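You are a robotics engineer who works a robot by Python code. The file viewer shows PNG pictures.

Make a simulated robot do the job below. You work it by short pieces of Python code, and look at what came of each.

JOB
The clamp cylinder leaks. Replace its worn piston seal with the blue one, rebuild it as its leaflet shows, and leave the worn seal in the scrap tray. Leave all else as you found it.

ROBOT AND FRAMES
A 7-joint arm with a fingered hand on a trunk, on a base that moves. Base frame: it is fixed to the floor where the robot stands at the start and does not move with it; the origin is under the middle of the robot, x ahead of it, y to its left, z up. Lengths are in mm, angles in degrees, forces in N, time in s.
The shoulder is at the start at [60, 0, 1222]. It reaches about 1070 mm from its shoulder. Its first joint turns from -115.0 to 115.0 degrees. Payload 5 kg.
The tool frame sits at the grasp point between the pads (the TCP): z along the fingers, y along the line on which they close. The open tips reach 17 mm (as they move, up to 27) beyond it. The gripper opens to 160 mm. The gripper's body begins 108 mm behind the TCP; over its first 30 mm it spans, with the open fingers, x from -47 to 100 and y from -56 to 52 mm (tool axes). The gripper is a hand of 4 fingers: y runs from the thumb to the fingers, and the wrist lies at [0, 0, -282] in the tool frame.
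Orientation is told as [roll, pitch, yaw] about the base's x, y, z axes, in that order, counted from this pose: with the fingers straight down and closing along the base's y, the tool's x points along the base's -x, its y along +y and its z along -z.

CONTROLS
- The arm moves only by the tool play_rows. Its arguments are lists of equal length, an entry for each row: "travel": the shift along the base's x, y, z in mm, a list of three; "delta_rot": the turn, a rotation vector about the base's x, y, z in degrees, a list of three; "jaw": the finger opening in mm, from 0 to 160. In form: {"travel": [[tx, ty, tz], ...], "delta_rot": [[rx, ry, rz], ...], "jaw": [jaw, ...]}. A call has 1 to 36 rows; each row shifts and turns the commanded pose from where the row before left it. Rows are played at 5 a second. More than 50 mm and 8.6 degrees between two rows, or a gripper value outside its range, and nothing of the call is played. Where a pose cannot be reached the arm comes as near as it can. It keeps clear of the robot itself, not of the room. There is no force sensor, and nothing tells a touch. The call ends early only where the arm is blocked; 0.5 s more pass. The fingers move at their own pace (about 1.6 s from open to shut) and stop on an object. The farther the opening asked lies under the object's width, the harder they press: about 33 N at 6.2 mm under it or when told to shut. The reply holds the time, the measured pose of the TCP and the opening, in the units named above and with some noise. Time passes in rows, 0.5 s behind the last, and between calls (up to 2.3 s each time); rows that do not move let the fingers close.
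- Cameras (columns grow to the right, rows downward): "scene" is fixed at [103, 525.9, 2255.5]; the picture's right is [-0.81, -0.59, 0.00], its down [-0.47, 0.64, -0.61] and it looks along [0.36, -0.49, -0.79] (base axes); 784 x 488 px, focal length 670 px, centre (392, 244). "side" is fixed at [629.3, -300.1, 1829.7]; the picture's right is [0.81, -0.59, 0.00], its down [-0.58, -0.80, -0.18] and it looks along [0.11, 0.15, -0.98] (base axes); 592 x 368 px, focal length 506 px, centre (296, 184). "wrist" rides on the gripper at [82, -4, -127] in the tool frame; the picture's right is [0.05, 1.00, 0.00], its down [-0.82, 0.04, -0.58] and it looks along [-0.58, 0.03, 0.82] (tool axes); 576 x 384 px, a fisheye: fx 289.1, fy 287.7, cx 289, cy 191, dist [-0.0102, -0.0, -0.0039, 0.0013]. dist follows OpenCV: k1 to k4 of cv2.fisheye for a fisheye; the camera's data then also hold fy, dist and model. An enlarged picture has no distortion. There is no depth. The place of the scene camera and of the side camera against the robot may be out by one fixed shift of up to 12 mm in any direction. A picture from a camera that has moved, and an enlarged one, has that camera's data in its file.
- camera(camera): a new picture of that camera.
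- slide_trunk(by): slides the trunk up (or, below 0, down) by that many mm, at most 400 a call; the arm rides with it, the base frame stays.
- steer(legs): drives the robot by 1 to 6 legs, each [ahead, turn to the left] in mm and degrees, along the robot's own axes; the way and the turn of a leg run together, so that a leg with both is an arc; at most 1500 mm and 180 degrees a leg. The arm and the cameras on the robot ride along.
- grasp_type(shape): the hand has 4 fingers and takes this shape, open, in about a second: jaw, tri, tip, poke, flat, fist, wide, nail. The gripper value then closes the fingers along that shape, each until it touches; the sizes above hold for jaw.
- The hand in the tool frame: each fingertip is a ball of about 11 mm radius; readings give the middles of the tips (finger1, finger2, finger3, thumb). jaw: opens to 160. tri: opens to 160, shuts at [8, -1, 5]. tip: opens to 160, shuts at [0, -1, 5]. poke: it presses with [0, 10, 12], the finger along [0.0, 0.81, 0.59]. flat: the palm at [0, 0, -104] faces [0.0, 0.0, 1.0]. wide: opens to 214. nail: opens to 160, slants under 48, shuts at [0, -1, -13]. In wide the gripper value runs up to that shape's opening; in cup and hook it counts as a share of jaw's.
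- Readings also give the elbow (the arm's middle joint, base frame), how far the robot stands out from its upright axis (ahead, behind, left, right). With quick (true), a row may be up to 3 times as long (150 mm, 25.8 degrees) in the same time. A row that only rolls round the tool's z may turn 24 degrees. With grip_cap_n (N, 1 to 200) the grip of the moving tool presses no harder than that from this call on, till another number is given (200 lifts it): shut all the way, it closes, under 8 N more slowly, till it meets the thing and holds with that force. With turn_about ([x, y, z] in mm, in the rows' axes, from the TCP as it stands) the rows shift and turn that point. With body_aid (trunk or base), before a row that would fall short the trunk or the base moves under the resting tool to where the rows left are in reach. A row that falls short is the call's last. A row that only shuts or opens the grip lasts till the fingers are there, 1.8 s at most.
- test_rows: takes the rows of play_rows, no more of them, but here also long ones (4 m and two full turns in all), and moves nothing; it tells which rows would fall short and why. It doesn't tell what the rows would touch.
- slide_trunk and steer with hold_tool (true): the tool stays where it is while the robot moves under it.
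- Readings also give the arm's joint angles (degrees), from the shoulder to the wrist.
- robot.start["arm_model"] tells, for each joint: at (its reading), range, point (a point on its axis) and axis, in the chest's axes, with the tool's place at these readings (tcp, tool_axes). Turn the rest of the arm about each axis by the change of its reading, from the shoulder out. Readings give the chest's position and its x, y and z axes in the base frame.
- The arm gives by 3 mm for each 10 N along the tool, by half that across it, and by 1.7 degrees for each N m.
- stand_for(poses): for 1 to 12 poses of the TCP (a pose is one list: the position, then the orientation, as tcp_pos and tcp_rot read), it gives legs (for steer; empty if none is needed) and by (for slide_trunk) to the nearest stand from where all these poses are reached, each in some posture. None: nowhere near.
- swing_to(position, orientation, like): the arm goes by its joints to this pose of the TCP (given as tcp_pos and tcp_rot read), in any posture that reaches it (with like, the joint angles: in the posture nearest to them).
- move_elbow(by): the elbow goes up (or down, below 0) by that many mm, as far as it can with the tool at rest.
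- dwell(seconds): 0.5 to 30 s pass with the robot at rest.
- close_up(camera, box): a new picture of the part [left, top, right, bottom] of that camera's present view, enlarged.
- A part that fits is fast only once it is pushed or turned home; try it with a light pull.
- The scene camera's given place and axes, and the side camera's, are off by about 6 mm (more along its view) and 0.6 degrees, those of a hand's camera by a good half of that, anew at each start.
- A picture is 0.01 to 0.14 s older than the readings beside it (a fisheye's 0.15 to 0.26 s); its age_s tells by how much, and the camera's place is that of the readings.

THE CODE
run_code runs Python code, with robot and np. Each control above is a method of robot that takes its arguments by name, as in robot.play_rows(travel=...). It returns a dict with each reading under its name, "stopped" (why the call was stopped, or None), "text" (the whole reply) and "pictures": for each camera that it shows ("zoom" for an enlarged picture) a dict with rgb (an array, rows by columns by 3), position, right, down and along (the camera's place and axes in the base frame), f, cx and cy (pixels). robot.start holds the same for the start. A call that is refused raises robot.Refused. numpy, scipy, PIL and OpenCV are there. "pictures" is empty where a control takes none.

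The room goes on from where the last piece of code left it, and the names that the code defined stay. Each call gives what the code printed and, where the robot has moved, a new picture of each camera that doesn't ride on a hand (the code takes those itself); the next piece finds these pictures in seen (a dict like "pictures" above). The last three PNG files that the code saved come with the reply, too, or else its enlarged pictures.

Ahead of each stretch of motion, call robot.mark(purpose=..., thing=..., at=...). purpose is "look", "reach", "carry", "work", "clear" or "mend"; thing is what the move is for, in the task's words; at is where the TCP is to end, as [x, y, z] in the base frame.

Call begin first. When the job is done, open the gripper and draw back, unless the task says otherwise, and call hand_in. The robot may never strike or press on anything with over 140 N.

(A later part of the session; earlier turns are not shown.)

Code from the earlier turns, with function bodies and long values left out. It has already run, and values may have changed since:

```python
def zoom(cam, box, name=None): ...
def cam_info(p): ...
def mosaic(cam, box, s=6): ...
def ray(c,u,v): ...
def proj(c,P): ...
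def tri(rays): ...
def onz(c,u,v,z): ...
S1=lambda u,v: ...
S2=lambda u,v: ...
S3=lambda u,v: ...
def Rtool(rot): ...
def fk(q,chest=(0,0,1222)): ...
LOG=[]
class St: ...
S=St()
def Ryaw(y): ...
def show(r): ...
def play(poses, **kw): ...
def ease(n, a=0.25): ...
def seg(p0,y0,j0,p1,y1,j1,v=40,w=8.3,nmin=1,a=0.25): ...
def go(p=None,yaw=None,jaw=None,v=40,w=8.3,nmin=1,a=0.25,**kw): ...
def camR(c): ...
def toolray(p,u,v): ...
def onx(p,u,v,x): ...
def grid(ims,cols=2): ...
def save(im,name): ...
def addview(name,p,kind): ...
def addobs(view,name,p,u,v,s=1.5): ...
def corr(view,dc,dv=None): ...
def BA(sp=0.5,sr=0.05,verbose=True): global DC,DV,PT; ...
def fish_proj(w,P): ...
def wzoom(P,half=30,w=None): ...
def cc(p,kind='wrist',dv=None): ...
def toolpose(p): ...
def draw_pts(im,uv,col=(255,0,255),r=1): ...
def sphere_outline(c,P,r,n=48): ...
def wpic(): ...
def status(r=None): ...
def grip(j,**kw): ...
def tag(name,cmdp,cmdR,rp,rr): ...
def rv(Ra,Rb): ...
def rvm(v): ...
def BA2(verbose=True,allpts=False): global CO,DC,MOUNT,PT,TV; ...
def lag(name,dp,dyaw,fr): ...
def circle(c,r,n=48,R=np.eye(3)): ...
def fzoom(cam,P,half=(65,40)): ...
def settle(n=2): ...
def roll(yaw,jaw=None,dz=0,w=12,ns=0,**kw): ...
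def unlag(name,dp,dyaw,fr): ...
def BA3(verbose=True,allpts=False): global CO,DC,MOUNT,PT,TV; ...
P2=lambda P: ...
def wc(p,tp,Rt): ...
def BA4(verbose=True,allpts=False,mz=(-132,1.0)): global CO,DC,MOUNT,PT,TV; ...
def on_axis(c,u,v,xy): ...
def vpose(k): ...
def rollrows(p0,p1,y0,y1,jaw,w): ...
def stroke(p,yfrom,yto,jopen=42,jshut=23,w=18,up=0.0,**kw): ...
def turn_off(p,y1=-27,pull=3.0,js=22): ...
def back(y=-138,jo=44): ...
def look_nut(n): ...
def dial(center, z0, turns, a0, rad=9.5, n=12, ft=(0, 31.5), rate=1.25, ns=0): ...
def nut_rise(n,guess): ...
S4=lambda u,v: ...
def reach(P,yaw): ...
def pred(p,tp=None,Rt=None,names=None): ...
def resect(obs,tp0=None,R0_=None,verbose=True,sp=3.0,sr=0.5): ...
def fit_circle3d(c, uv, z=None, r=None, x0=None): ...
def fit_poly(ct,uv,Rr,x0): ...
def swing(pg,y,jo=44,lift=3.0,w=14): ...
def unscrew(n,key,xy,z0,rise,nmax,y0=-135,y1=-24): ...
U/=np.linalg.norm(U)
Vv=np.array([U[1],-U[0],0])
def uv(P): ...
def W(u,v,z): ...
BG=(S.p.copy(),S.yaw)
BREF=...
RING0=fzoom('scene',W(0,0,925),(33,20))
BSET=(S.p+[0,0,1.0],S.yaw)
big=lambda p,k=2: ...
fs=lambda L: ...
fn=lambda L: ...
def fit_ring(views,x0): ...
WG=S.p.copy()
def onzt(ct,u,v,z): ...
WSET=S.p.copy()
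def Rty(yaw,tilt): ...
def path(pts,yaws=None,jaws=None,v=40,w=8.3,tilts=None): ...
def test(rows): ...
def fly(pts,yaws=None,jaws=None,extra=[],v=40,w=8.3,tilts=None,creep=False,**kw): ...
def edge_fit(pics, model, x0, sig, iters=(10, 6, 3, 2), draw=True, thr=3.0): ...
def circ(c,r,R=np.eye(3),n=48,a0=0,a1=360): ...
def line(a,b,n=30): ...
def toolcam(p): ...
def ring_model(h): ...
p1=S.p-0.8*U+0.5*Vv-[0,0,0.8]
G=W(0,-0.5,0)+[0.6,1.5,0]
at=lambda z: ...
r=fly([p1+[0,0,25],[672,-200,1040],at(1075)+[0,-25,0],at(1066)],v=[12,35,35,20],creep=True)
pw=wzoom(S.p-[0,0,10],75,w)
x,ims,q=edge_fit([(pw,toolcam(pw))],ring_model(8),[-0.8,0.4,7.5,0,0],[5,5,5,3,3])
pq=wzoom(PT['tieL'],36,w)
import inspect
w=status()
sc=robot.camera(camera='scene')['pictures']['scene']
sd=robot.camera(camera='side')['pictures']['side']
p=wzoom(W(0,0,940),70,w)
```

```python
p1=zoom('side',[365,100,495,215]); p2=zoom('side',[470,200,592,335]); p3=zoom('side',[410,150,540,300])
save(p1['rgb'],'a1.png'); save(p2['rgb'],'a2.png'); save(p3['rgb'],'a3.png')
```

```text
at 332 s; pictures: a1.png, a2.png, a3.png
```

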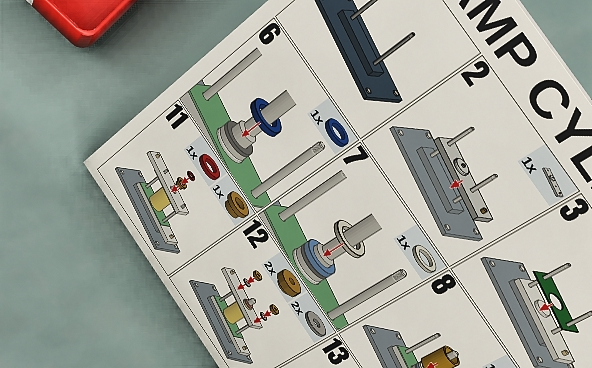

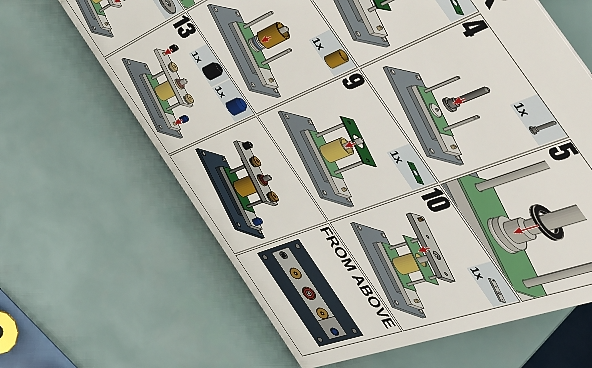

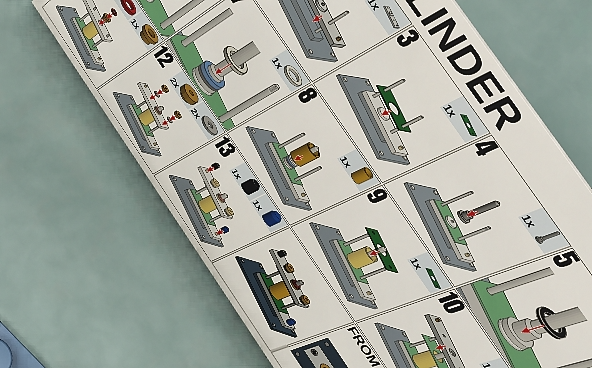

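```python
robot.mark(purpose='carry',thing='blue seal',at=at(937.5).tolist())
r=fly([at(1040),at(955),at(937.5)],v=[15,25,7],creep=True)
w=status(); p=wzoom(W(0,0,925),60,w)
save(grid([p,fzoom('scene',W(0,0,925),(40,25))],2),'a1.png'); save(w['rgb'],'a2.png')
```

```text
t 334.6 pos [685.0, -31.9, 938.0] rot [0.0, -0.1, -81.4] gap 34.2 stopped None
  cmd [685.7 -31.6 937.5] -80.9 tips [[30.9, 100.6, 2.7], [0.5, 26.5, 5.8], [-30.3, 105.3, 1.4], [-0.4, -30.5, 4.2]] q [40.2, 33.7, 40.7, 125.6, -50.4, 39.9, 11.5] chest [199.8, 0.8, 1221.9]
  cam-derived tcp [685.9 -32.1 938.8] rot [ -0.08  -0.18 -81.3 ] minus cmd [ 0.1 -0.5  1.3]
at 335 s; pictures: scene, side, a1.png, a2.png
```

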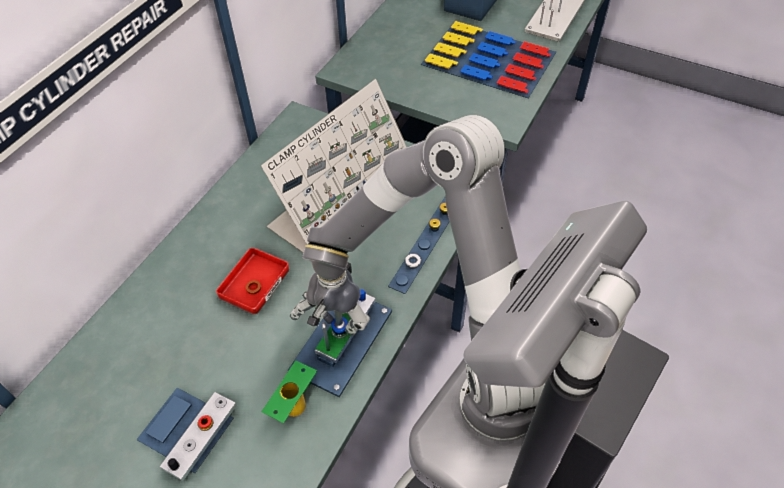

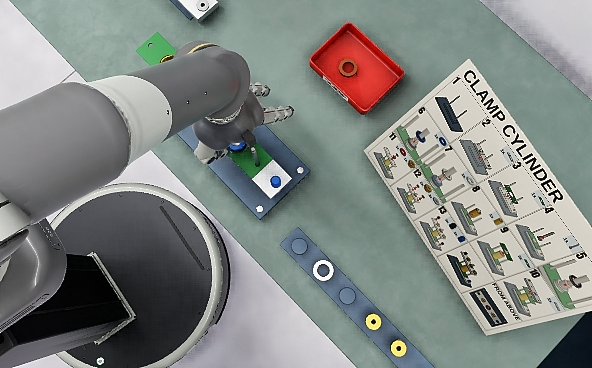

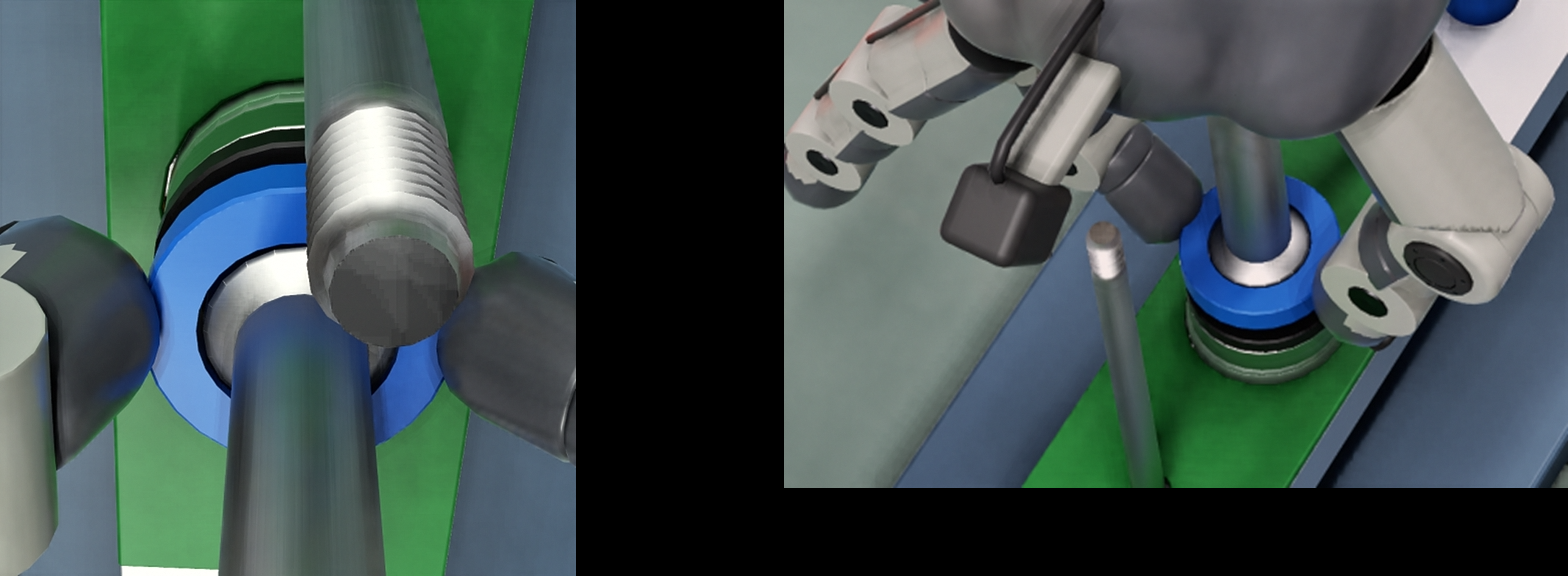

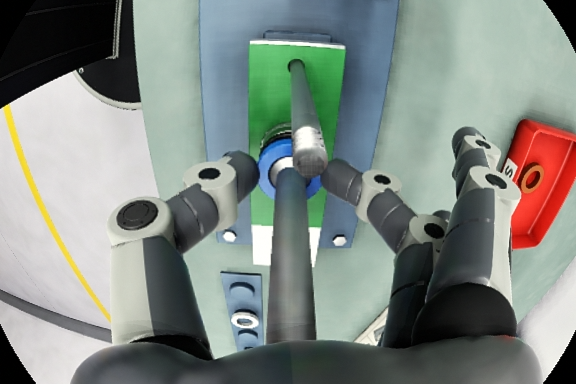

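```python
robot.mark(purpose='clear',thing='blue seal',at=at(937.5).tolist())
r=play([(S.p,S.R,52),(S.p,S.R,52)]); show(r)
w=status(); p=wzoom(W(0,0,922),48,w); ps=fzoom('scene',W(0,0,922),(30,19)); pd=fzoom('side',W(0,0,922),(30,19))
save(grid([p,ps],2),'a1.png'); save(pd['rgb'],'a2.png')
```

```text
t 336.3 pos [684.9, -31.6, 938.1] rot [-0.2, 0.0, -81.3] gap 51.5 stopped None
  cmd [685.7 -31.6 937.5] -80.9 tips [[30.3, 122.3, -11.7], [0.0, 36.3, 5.6], [-30.7, 118.5, -10.4], [0.5, -38.7, 4.0]] q [40.2, 33.7, 40.7, 125.6, -50.4, 39.8, 11.5] chest [199.7, 0.9, 1221.9]
  cam-derived tcp [685.7 -31.8 938.9] rot [ -0.08  -0.17 -81.3 ] minus cmd [-0.1 -0.2  1.4]
at 336 s; pictures: scene, side, a1.png, a2.png
```

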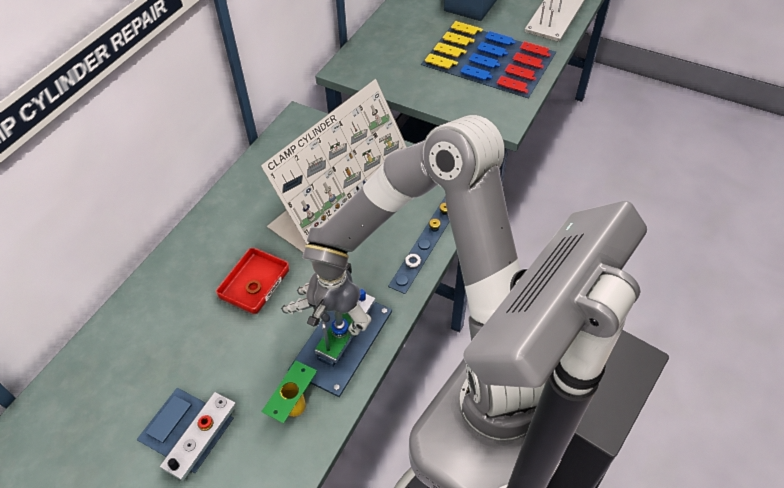

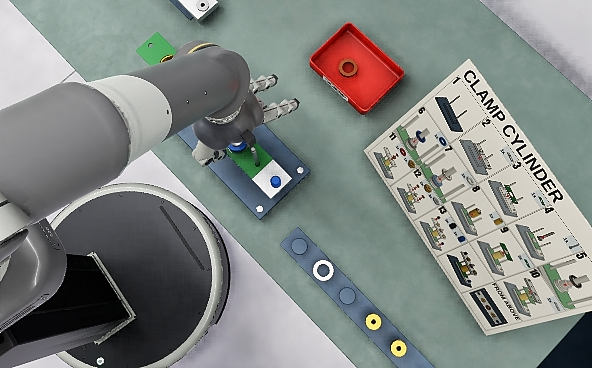

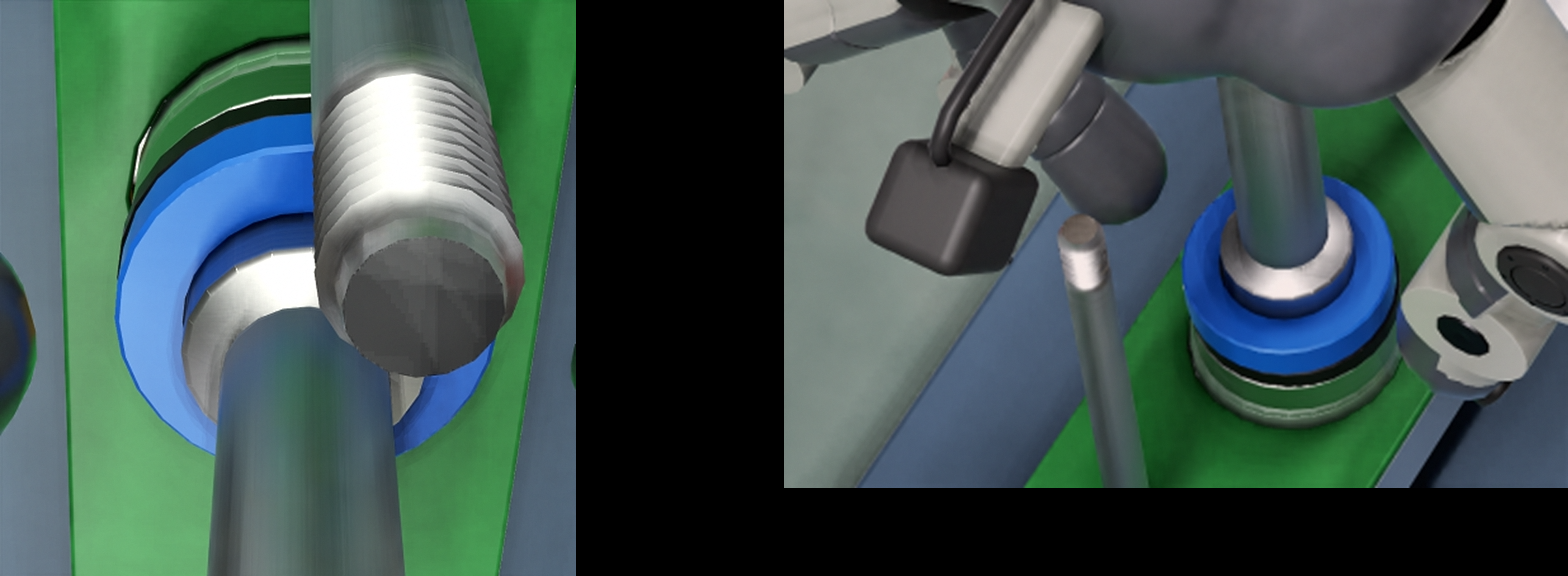

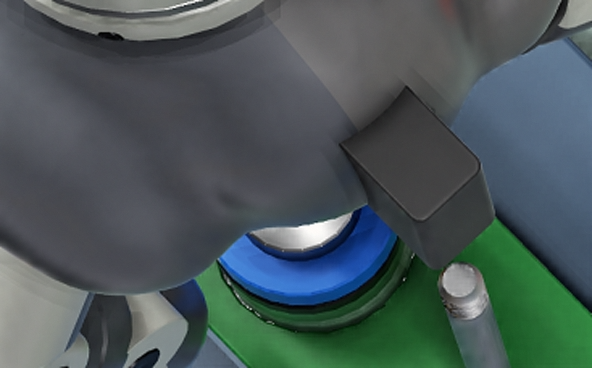

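```python
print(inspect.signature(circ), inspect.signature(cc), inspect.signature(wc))
def m(x):
    R=rvm([x[3],x[4],0]); return [circ(x[:3],19.0,R),circ(x[:3],12.35,R)]
x0=np.r_[W(0,0,925),0,0]
pics=[(ps,cc(ps,'scene')),(pd,cc(pd,'side'))]
x,ims,q=edge_fit(pics,m,x0,[2,2,3,3,3],iters=(8,5,3,2))
print(uv(x[:3]).round(2),x[3:].round(2),q)
save(grid(ims,2),'a1.png')
```

```text
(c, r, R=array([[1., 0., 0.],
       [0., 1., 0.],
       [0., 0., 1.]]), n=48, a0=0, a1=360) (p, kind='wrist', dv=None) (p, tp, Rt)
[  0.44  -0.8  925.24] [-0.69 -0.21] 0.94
at 336 s; pictures: a1.png
```

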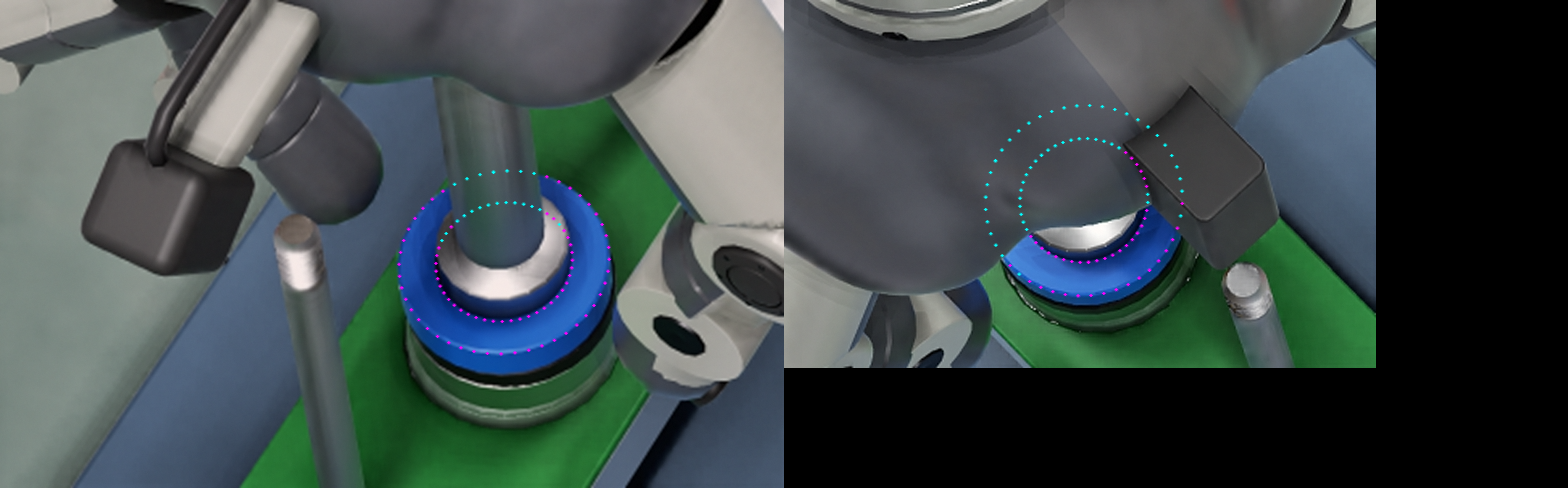

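```python
print(WSET, PT['ped1'], PT['ped2'], PT['blue'], WG)
Pw=np.array([PT['ped1'][0],PT['ped1'][1],867.9])
ps=fzoom('scene',Pw,(30,19)); pd=fzoom('side',Pw,(30,19))
x,ims,q=edge_fit([(ps,cc(ps,'scene')),(pd,cc(pd,'side'))],m,np.r_[Pw,0,0],[3,3,3,1,1],iters=(20,10,5,3,2))
print(x.round(2),q); save(grid(ims,2),'a1.png'); WR=x[:3].copy()
for L in LOG[-14:]: print(L['time_s'],L['tcp_pos'],L['tcp_rot'],L['finger_gap'])
```

```text
[ 680.46214171 -320.06874697  874.3       ] [ 679.39809437 -322.15841931  861.11452302] [ 689.33827446 -386.48764221  861.01903277] [ 666.71563716 -257.97624557  870.88209936] [685.27974206 -31.8901354  936.9       ]
[ 679.75 -321.49  868.06   -0.46   -0.07] 1.0
299.9 [684.2, -33.2, 953.7] [0.1, 0.0, -81.4] 33.1
305.0 [678.8, -322.2, 877.5] [0.0, 0.0, -81.4] 33.1
305.8 [679.8, -322.3, 875.7] [0.0, 0.0, -81.4] 33.1
307.3 [680.4, -320.1, 872.7] [0.0, 0.0, -81.4] 50.6
311.9 [683.3, -29.9, 936.5] [0.0, -22.8, -81.6] 50.6
314.1 [685.7, -32.6, 929.8] [0.0, -22.8, -81.6] 33.2
315.7 [683.8, -31.4, 949.2] [0.0, -22.8, -81.6] 33.5
321.2 [963.7, -19.3, 874.6] [0.2, -0.1, 8.3] 33.4
322.7 [963.7, -19.3, 874.8] [0.2, -0.1, 8.3] 48.8
327.3 [666.2, -256.4, 876.4] [0.0, -0.2, -81.4] 50.7
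328.8 [667.8, -258.0, 874.5] [0.0, -0.2, -81.4] 35.5
332.1 [684.2, -31.2, 1066.2] [0.0, -0.1, -81.4] 34.1
334.6 [685.0, -31.9, 938.0] [0.0, -0.1, -81.4] 34.2
336.3 [684.9, -31.6, 938.1] [-0.2, 0.0, -81.3] 51.5
at 336 s; pictures: a1.png
```

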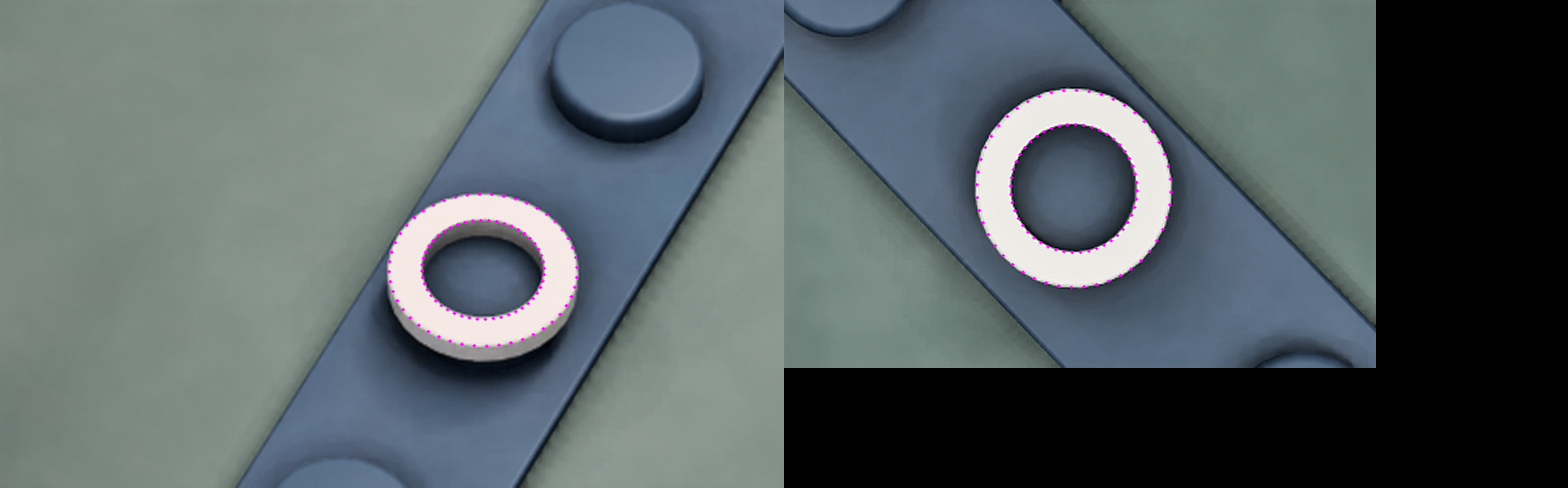

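```python
WP=np.array([680.7,-320.0,874.6])
robot.mark(purpose='reach',thing='white ring',at=WP.tolist())
o=G-W(0,-0.5,0)
r=fly([at(1000),W(-95,-0.5,1010)+o,WP+[0,0,45],WP],v=[25,35,40,14],creep=True)
w=status(); p=wzoom(WR,48,w)
save(grid([p,fzoom('scene',WR,(40,25))],2),'a1.png')
c=toolcam(p)
xt,ims,q=edge_fit([(p,c)],ring_model(6),np.array([0,0,7.5,0,0.]),[3,3,3,1,1],iters=(20,10,5,3,2)); print(xt.round(2),q); save(ims[0],'a2.png')
```

```text
t 340.2 pos [680.5, -320.3, 872.8] rot [-0.2, 0.0, -81.3] gap 51.5 stopped None
  cmd [ 680.7 -320.   874.6] -80.9 tips [[30.3, 121.6, -13.3], [0.0, 36.3, 5.6], [-29.3, 125.0, -15.4], [0.5, -38.7, 4.0]] q [63.4, 49.2, 32.7, 106.0, -53.6, 43.8, -24.7] chest [199.9, -0.7, 1221.1]
  cam-derived tcp [ 681.5 -319.6  875.2] rot [ -0.1   -0.07 -81.35] minus cmd [0.8 0.4 0.6]
[ 0.56 -0.98  4.97 -0.43 -7.92] 0.62
at 340 s; pictures: scene, side, a1.png, a2.png
```

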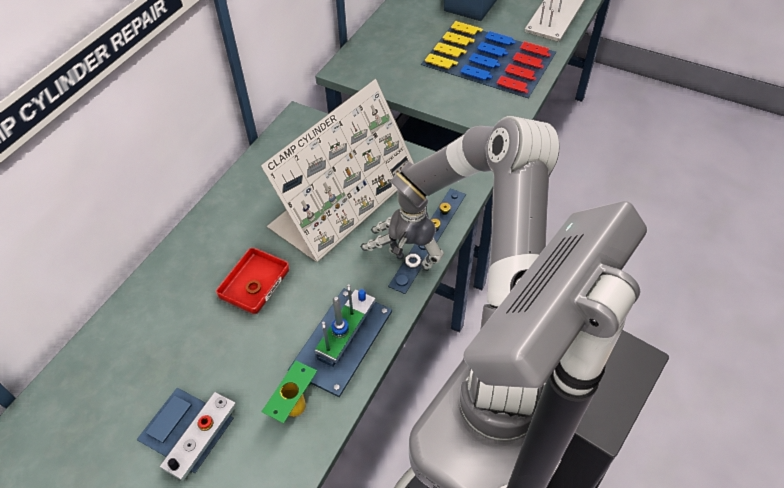

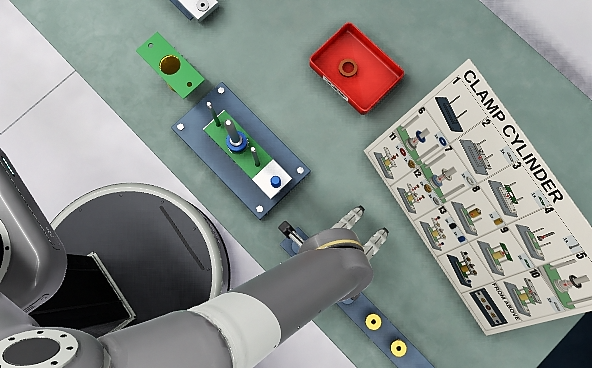

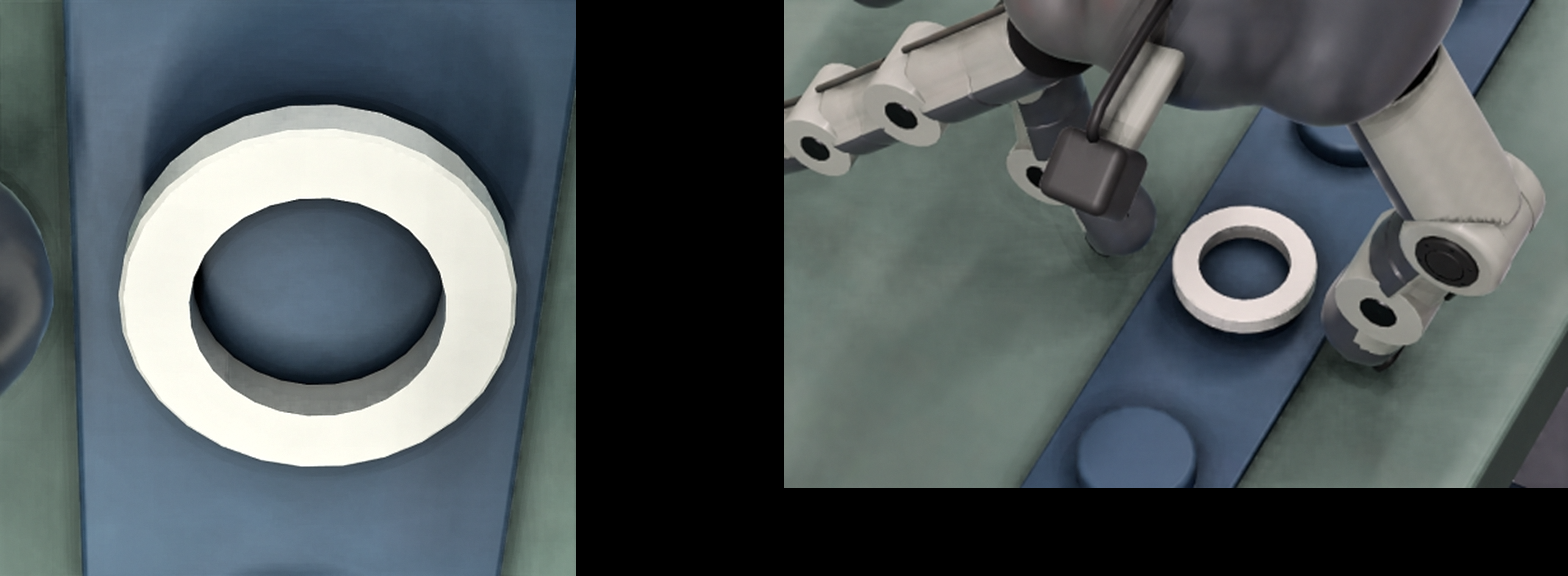

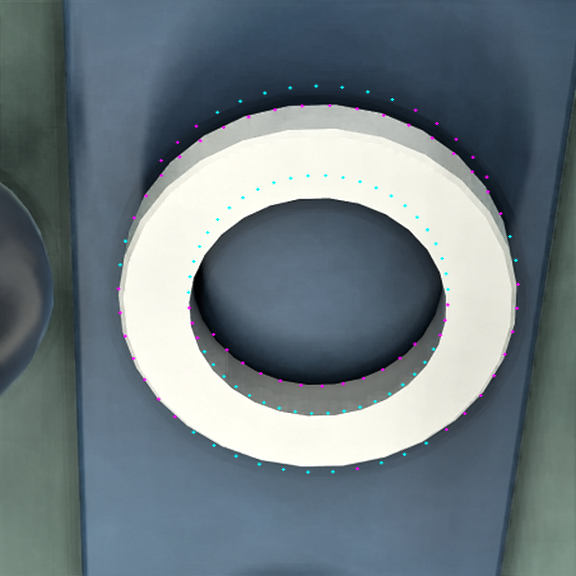

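```python
for x0 in ([-1.5,-1,6.5,0,0.],[-1,-1,7,0,0]):
    xt,ims,q=edge_fit([(p,c)],ring_model(6),np.array(x0,float),[3,3,3,0.3,0.3],iters=(8,5,3,2)); print(xt.round(2),q)
save(ims[0],'a2.png')
```

```text
[-1.6  -0.86  6.02 -0.04  0.03] 0.77
[-1.59 -0.86  6.   -0.02  0.05] 0.77
at 340 s; pictures: a2.png
```

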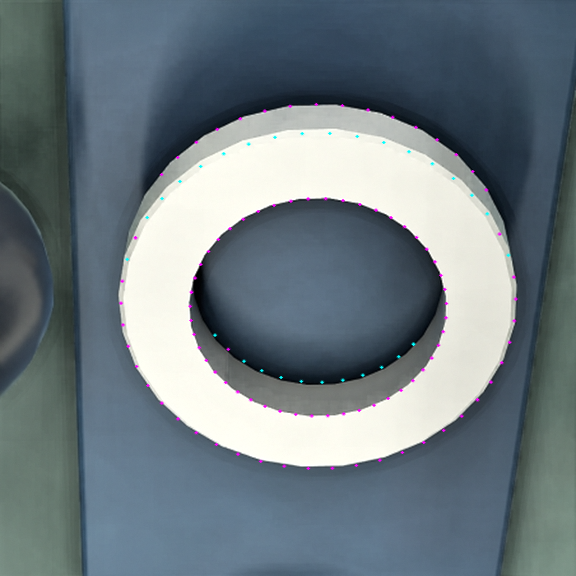

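```python
WP2=WP+np.r_[-1.4*U[:2],0]+[0,0,0.6]
r=play([(WP2,S.R,44),(WP2,S.R,0),(WP2,S.R,0)],grip_cap_n=7); show(r)
robot.mark(purpose='carry',thing='white ring',at=at(1066).tolist())
if 31<r['finger_gap']<37:
    r=fly([WP2+[0,0,30],W(-150,-20,1050)+o,at(1072),at(1066)],v=[12,38,30,6],creep=True)
w=status(); p=wzoom(S.p+[0,0,-10],48,w); c=toolcam(p)
xt,ims,q=edge_fit([(p,c)],ring_model(6),np.array([-0.3,-0.8,7,0,0.]),[3,3,3,2,2],iters=(8,5,3,2)); print(xt.round(2),q); save(grid([p,ims[0]],2),'a1.png')
```

```text
t 342.1 pos [680.6, -321.3, 873.9] rot [-0.2, 0.0, -81.3] gap 33.8 stopped None
  cmd [ 680.9 -321.4  875.2] -80.9 tips [[29.8, 109.5, -2.4], [0.4, 26.6, 5.8], [-31.2, 108.2, -2.8], [0.0, -30.4, 3.7]] q [63.5, 49.2, 32.8, 105.8, -53.5, 44.0, -25.0] chest [199.9, -0.7, 1221.1]
t 345.8 pos [684.8, -33.3, 1065.4] rot [-0.2, 0.0, -81.4] gap 34.3 stopped None
  cmd [ 685.7  -31.6 1066. ] -80.9 tips [[30.4, 96.1, 3.6], [0.0, 25.9, 5.8], [-30.2, 94.9, 3.9], [0.0, -30.4, 3.7]] q [54.5, 19.4, 56.3, 122.4, -36.8, 56.9, -8.6] chest [199.9, -0.6, 1221.2]
  cam-derived tcp [ 685.7  -33.8 1066.8] rot [ -0.05  -0.1  -81.39] minus cmd [-0.  -2.2  0.8]
[-0.54 -0.68  7.19 -0.87 -0.32] 0.77
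at 346 s; pictures: scene, side, a1.png
```

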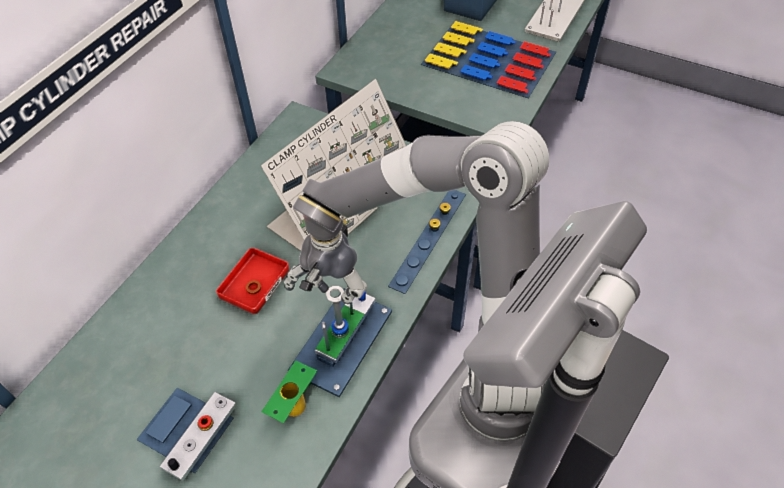

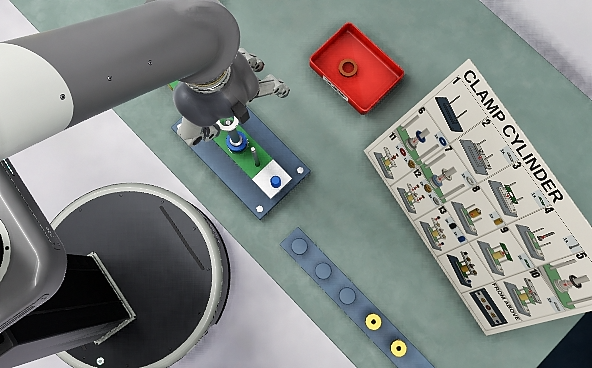

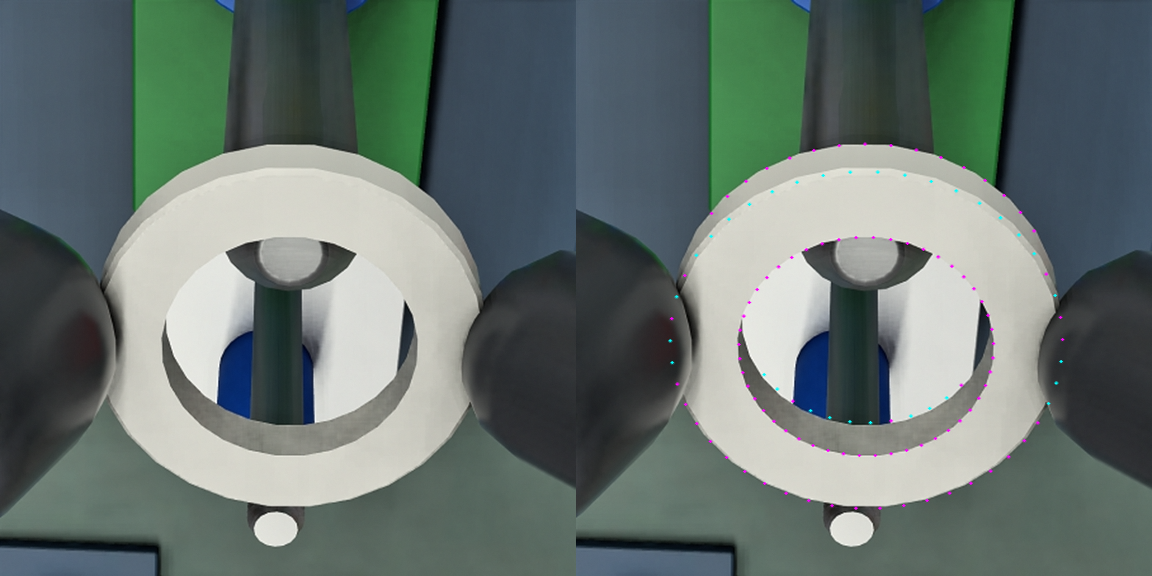

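```python
print(onz(c,290,256,27.0))
pred(p,names=['rodtop','tieR']) 
tp,Rt=resect([(p,'rodtop',290,256),(p,'tieR',276,529)])
print(tp, uv(tp+Rt@xt[:3]))
```

```text
[-0.84810298 -0.55287455 27.        ]
true-cmd [ 0.05 -0.45  0.64 -0.08  0.19 -1.03] res [ 0.5 -0.  -0.6  0. ]
[ 685.79015262  -32.06411349 1066.64063767] [   0.39511925   -0.40844036 1059.44894903]
at 346 s; pictures: none, as the robot has not moved
```

```python
robot.mark(purpose='carry',thing='white ring',at=at(937.2).tolist())
dl=np.r_[0.3*U[:2],0]
r=fly([at(1040)+dl,at(955)+dl,at(937.2)+dl],v=[15,25,7],creep=True)
w=status(); p=wzoom(W(0,0,931),48,w); ps=fzoom('scene',W(0,0,925),(30,19)); pd=fzoom('side',W(0,0,925),(30,19))
save(grid([p,ps],2),'a1.png')
x,ims,q=edge_fit([(ps,cc(ps,'scene')),(pd,cc(pd,'side'))],m,np.r_[W(0,-0.5,931.3),0,0],[2,2,3,3,3],iters=(8,5,3,2))
print(uv(x[:3]).round(2),x[3:].round(2),q); save(grid(ims,2),'a2.png')
```

```text
t 348.5 pos [684.9, -32.9, 937.1] rot [-0.2, 0.0, -81.3] gap 34.4 stopped None
  cmd [685.7 -31.3 937.2] -80.9 tips [[30.6, 109.0, -3.3], [-0.5, 26.4, 6.1], [-30.0, 108.7, -3.0], [0.0, -30.4, 3.7]] q [40.8, 33.8, 41.2, 125.7, -50.8, 40.0, 11.6] chest [199.9, -0.5, 1221.2]
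  cam-derived tcp [684.5 -33.4 938.5] rot [ -0.08  -0.09 -81.33] minus cmd [-1.2 -2.1  1.3]
[ -0.29  -0.97 932.03] [ 0.65 -2.17] 0.91
at 349 s; pictures: scene, side, a1.png, a2.png
```

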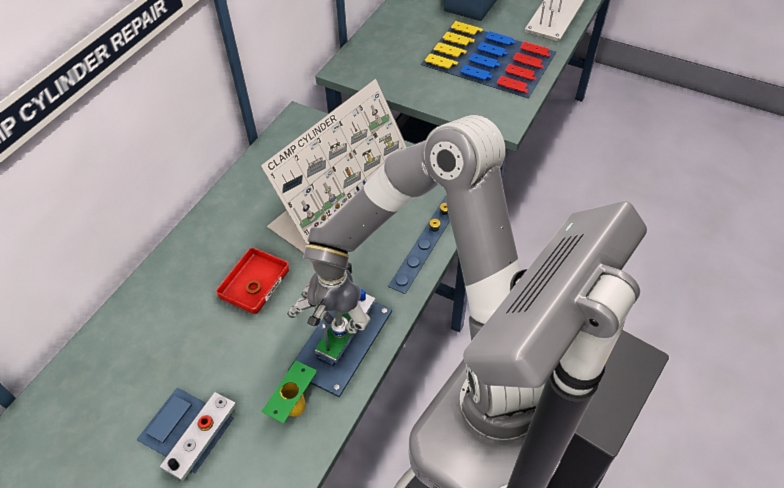

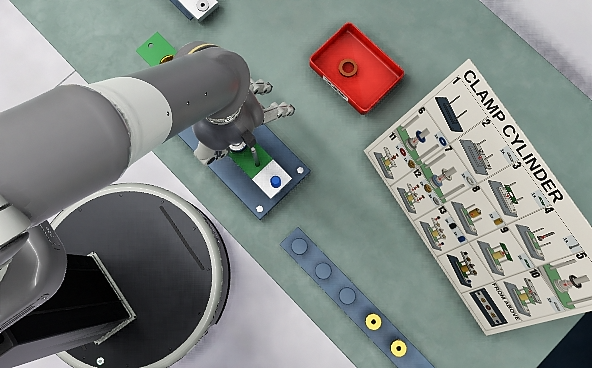

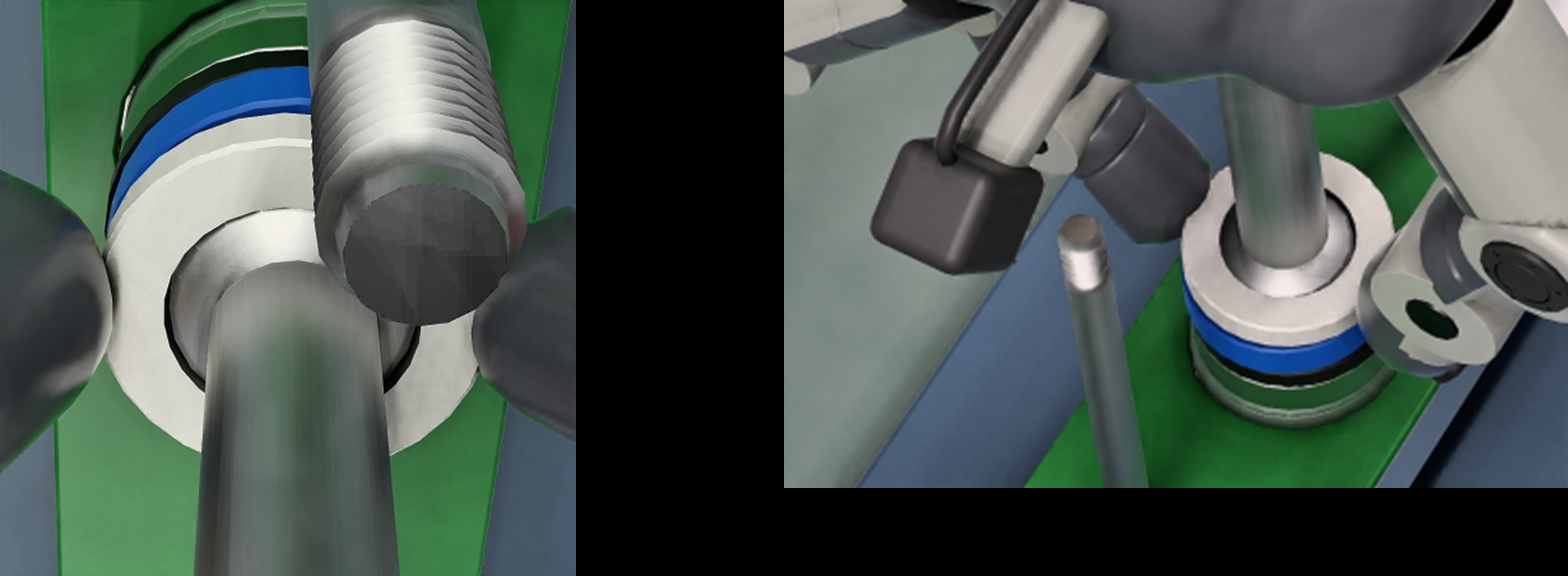

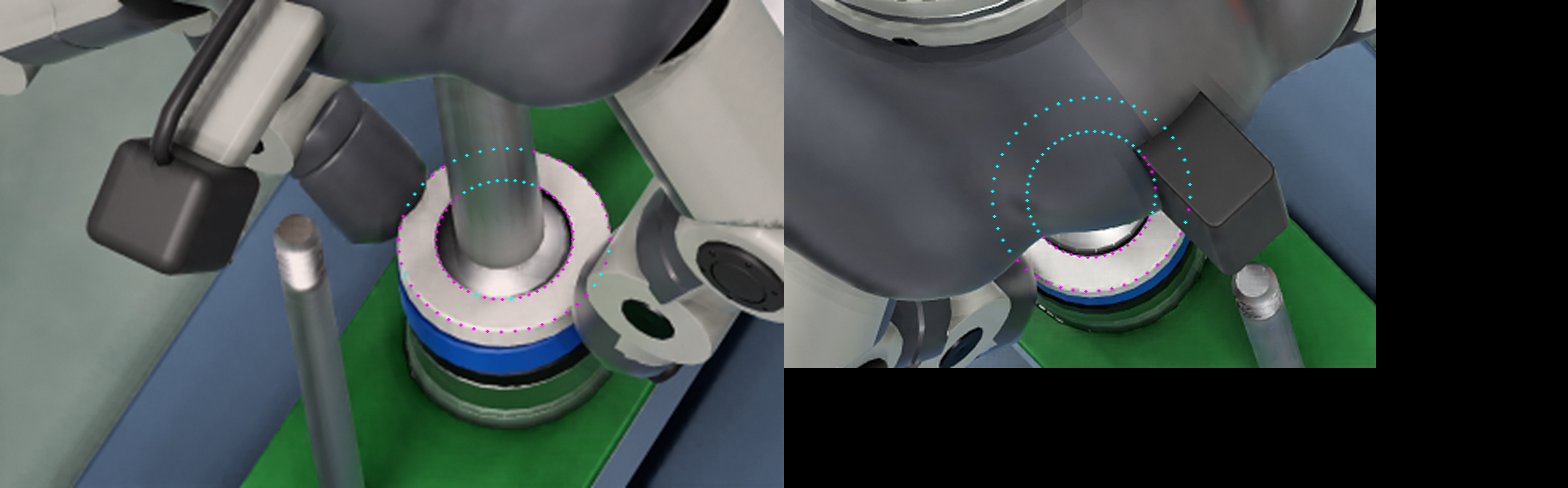

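```python
robot.mark(purpose='clear',thing='white ring',at=S.p.tolist())
r=play([(S.p,S.R,56)]); show(r)
ps=fzoom('scene',W(0,0,925),(30,19)); pd=fzoom('side',W(0,0,925),(30,19))
x,ims,q=edge_fit([(ps,cc(ps,'scene')),(pd,cc(pd,'side'))],m,np.r_[W(0,-0.5,931.3),0,0],[2,2,3,3,3],iters=(8,5,3,2))
print(uv(x[:3]).round(2),x[3:].round(2),q); save(grid(ims,2),'a2.png')
pb=fzoom('scene',W(195,10,915),(65,40)); pb2=fzoom('side',W(195,10,930),(65,40)); save(grid([pb,pb2],2),'a1.png')
print(BSET,BG,RING0, type(BREF), BREF.keys() if isinstance(BREF,dict) else len(BREF))
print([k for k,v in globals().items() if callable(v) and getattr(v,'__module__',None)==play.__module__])
```

```text
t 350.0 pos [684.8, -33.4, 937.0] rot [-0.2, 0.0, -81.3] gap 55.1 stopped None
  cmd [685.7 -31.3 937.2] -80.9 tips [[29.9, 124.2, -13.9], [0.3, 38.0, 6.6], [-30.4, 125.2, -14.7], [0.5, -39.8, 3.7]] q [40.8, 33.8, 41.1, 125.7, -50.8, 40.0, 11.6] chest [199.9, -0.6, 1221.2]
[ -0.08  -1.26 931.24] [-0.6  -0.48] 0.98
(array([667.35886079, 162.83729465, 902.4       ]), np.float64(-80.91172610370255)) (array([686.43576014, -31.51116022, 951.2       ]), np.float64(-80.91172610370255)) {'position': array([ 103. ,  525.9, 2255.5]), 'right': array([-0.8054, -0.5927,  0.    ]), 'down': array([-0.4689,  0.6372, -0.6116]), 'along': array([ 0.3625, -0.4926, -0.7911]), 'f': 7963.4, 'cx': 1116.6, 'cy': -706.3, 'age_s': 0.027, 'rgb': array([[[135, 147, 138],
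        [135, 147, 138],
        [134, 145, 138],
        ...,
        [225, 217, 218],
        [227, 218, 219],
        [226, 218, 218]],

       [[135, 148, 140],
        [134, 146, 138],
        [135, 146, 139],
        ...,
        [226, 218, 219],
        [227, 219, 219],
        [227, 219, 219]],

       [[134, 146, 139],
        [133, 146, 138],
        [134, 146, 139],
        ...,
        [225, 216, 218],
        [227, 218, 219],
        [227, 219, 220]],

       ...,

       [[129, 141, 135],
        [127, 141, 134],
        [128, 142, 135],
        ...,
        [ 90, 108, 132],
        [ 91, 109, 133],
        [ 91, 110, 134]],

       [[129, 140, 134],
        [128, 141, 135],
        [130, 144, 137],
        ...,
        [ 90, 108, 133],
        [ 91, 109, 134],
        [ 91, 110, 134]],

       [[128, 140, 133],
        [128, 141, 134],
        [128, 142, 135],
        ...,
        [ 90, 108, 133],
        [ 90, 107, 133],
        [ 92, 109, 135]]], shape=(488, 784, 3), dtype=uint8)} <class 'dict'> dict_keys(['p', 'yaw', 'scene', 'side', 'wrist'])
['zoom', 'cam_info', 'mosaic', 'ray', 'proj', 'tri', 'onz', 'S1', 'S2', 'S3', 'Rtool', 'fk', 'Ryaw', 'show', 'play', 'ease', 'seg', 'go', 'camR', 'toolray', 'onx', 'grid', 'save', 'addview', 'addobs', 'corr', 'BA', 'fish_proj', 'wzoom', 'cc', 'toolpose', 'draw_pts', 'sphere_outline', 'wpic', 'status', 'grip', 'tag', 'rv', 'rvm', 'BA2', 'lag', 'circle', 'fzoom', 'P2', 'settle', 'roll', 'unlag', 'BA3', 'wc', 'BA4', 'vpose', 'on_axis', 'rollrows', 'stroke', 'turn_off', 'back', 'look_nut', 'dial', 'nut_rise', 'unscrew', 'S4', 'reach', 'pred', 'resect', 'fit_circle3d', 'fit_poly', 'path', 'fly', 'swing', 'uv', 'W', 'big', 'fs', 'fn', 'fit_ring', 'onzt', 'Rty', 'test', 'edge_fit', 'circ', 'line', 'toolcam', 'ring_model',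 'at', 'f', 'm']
at 350 s; pictures: scene, side, a2.png, a1.png
```

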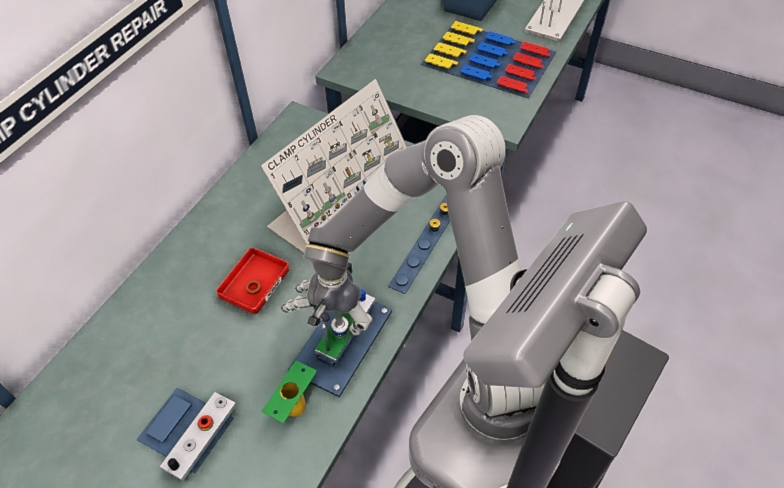

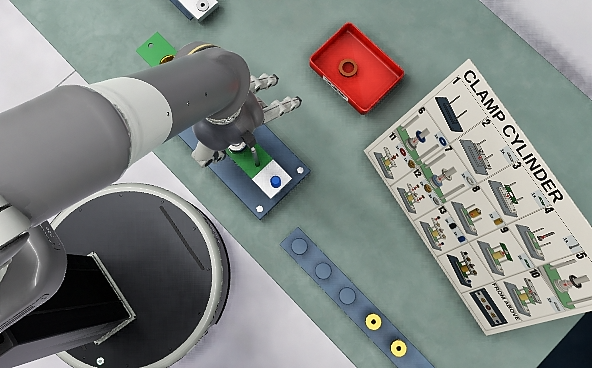

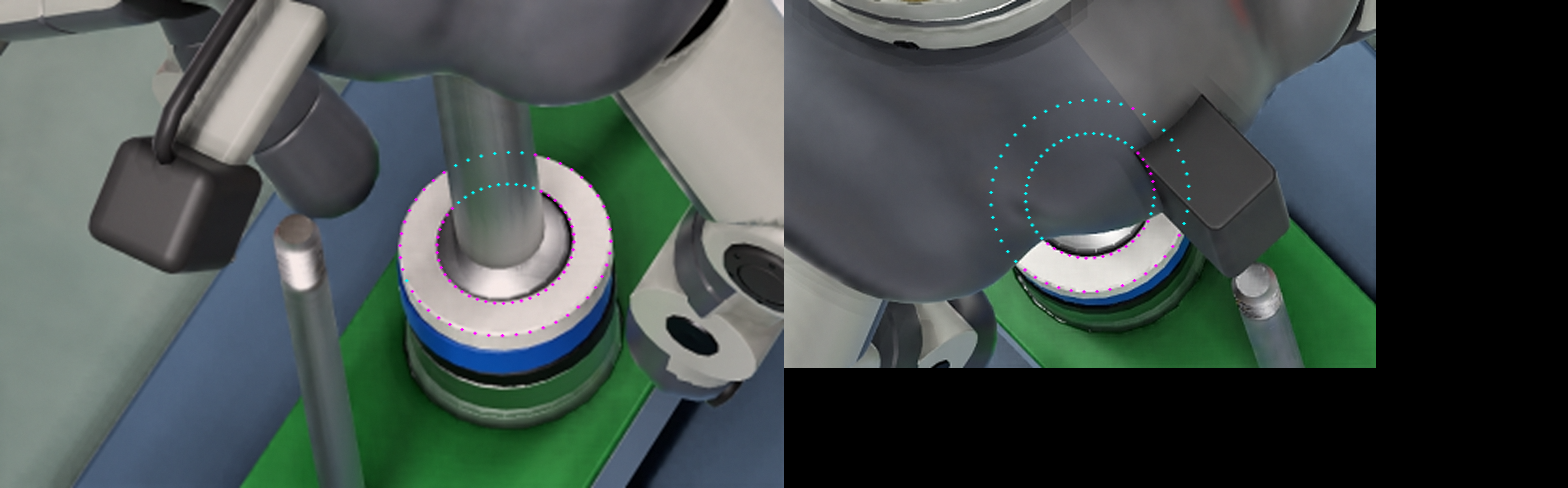

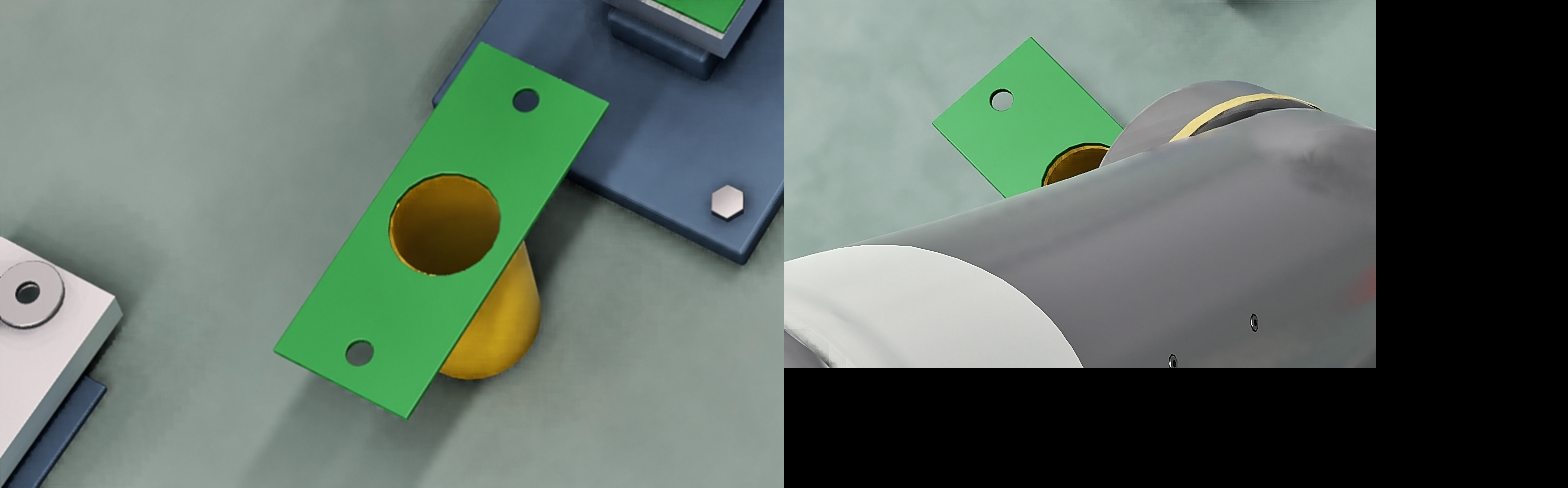

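```python
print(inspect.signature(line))
def Rz(a): return rvm([0,0,a])
YU=np.degrees(np.arctan2(U[1],U[0])); print(YU)
cs=cc(pb,'scene'); cd=cc(pb2,'side')
zt=851.3+85+1.5
for q_ in [(482,42),(609,101),(408,418),(274,351),(525,100),(359,352)]: print(uv(onz(cs,*q_,zt)).round(1))
print(uv(tri([(cs,359,352),(cd,1001-784,100)])[0] if isinstance(tri([(cs,359,352),(cd,1001-784,100)]),tuple) else tri([(cs,359,352),(cd,1001-784,100)])))
```

```text
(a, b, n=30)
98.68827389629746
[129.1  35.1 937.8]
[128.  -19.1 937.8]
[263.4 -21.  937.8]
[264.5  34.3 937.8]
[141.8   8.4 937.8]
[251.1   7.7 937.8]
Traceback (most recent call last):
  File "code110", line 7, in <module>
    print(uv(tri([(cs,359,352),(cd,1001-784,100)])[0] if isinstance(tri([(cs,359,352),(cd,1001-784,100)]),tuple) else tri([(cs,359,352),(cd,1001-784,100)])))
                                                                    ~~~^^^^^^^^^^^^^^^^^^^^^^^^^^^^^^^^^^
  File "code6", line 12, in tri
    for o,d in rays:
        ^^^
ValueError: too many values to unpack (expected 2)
at 350 s; pictures: none, as the robot has not moved
```

```python
def gask_model(x):
    # x: cx,cy,cz,yaw, tiltx,tilty, L,Wd,rc,rh
    R=rvm([x[4],x[5],0])@Rz(x[3]); c0=x[:3]; L,Wd=x[6]/2,x[7]/2
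    P=lambda a,b: c0+R@[a,b,0]
    return [line(P(L,Wd-3),P(L,-Wd+3),10),line(P(-L,Wd-3),P(-L,-Wd+3),10),line(P(L-3,Wd),P(-L+3,Wd),20),line(P(L-3,-Wd),P(-L+3,-Wd),20),
            circ(c0,x[8],R,36),circ(P(55,0),x[9],R,14),circ(P(-55,0),x[9],R,14)]
x0=np.r_[W(196.4,7.8,937.6),YU-0.5,0,0,136,55,21,5]
xg,ims,q=edge_fit([(pb,cs),(pb2,cd)],gask_model,x0,[3,3,2,2,.5,.5,3,3,1,.5],iters=(8,5,3,2))
print(uv(xg[:3]).round(2),xg.round(2),q); save(grid(ims,2),'a1.png')
print(uv(BSET[0]),uv(BG[0]),BREF['p'],uv(BREF['p']))
save(grid([BREF['scene'],BREF['side']],2),'a2.png'); save(BREF['wrist']['rgb'] if isinstance(BREF['wrist'],dict) else BREF['wrist'][0]['rgb'],'a3.png')
```

```text
[195.09   9.1  933.93] [665.16 161.19 933.93  99.12   0.03   0.56 135.69  56.05  19.96   4.89] 0.98
[196.38526365  11.52677589 902.4       ] [  1.38526365   1.02677589 951.2       ] [ 686.43576014  -31.51116022 1107.3       ] [   1.38526365    1.02677589 1107.3       ]
at 350 s; pictures: a1.png, a2.png, a3.png
```

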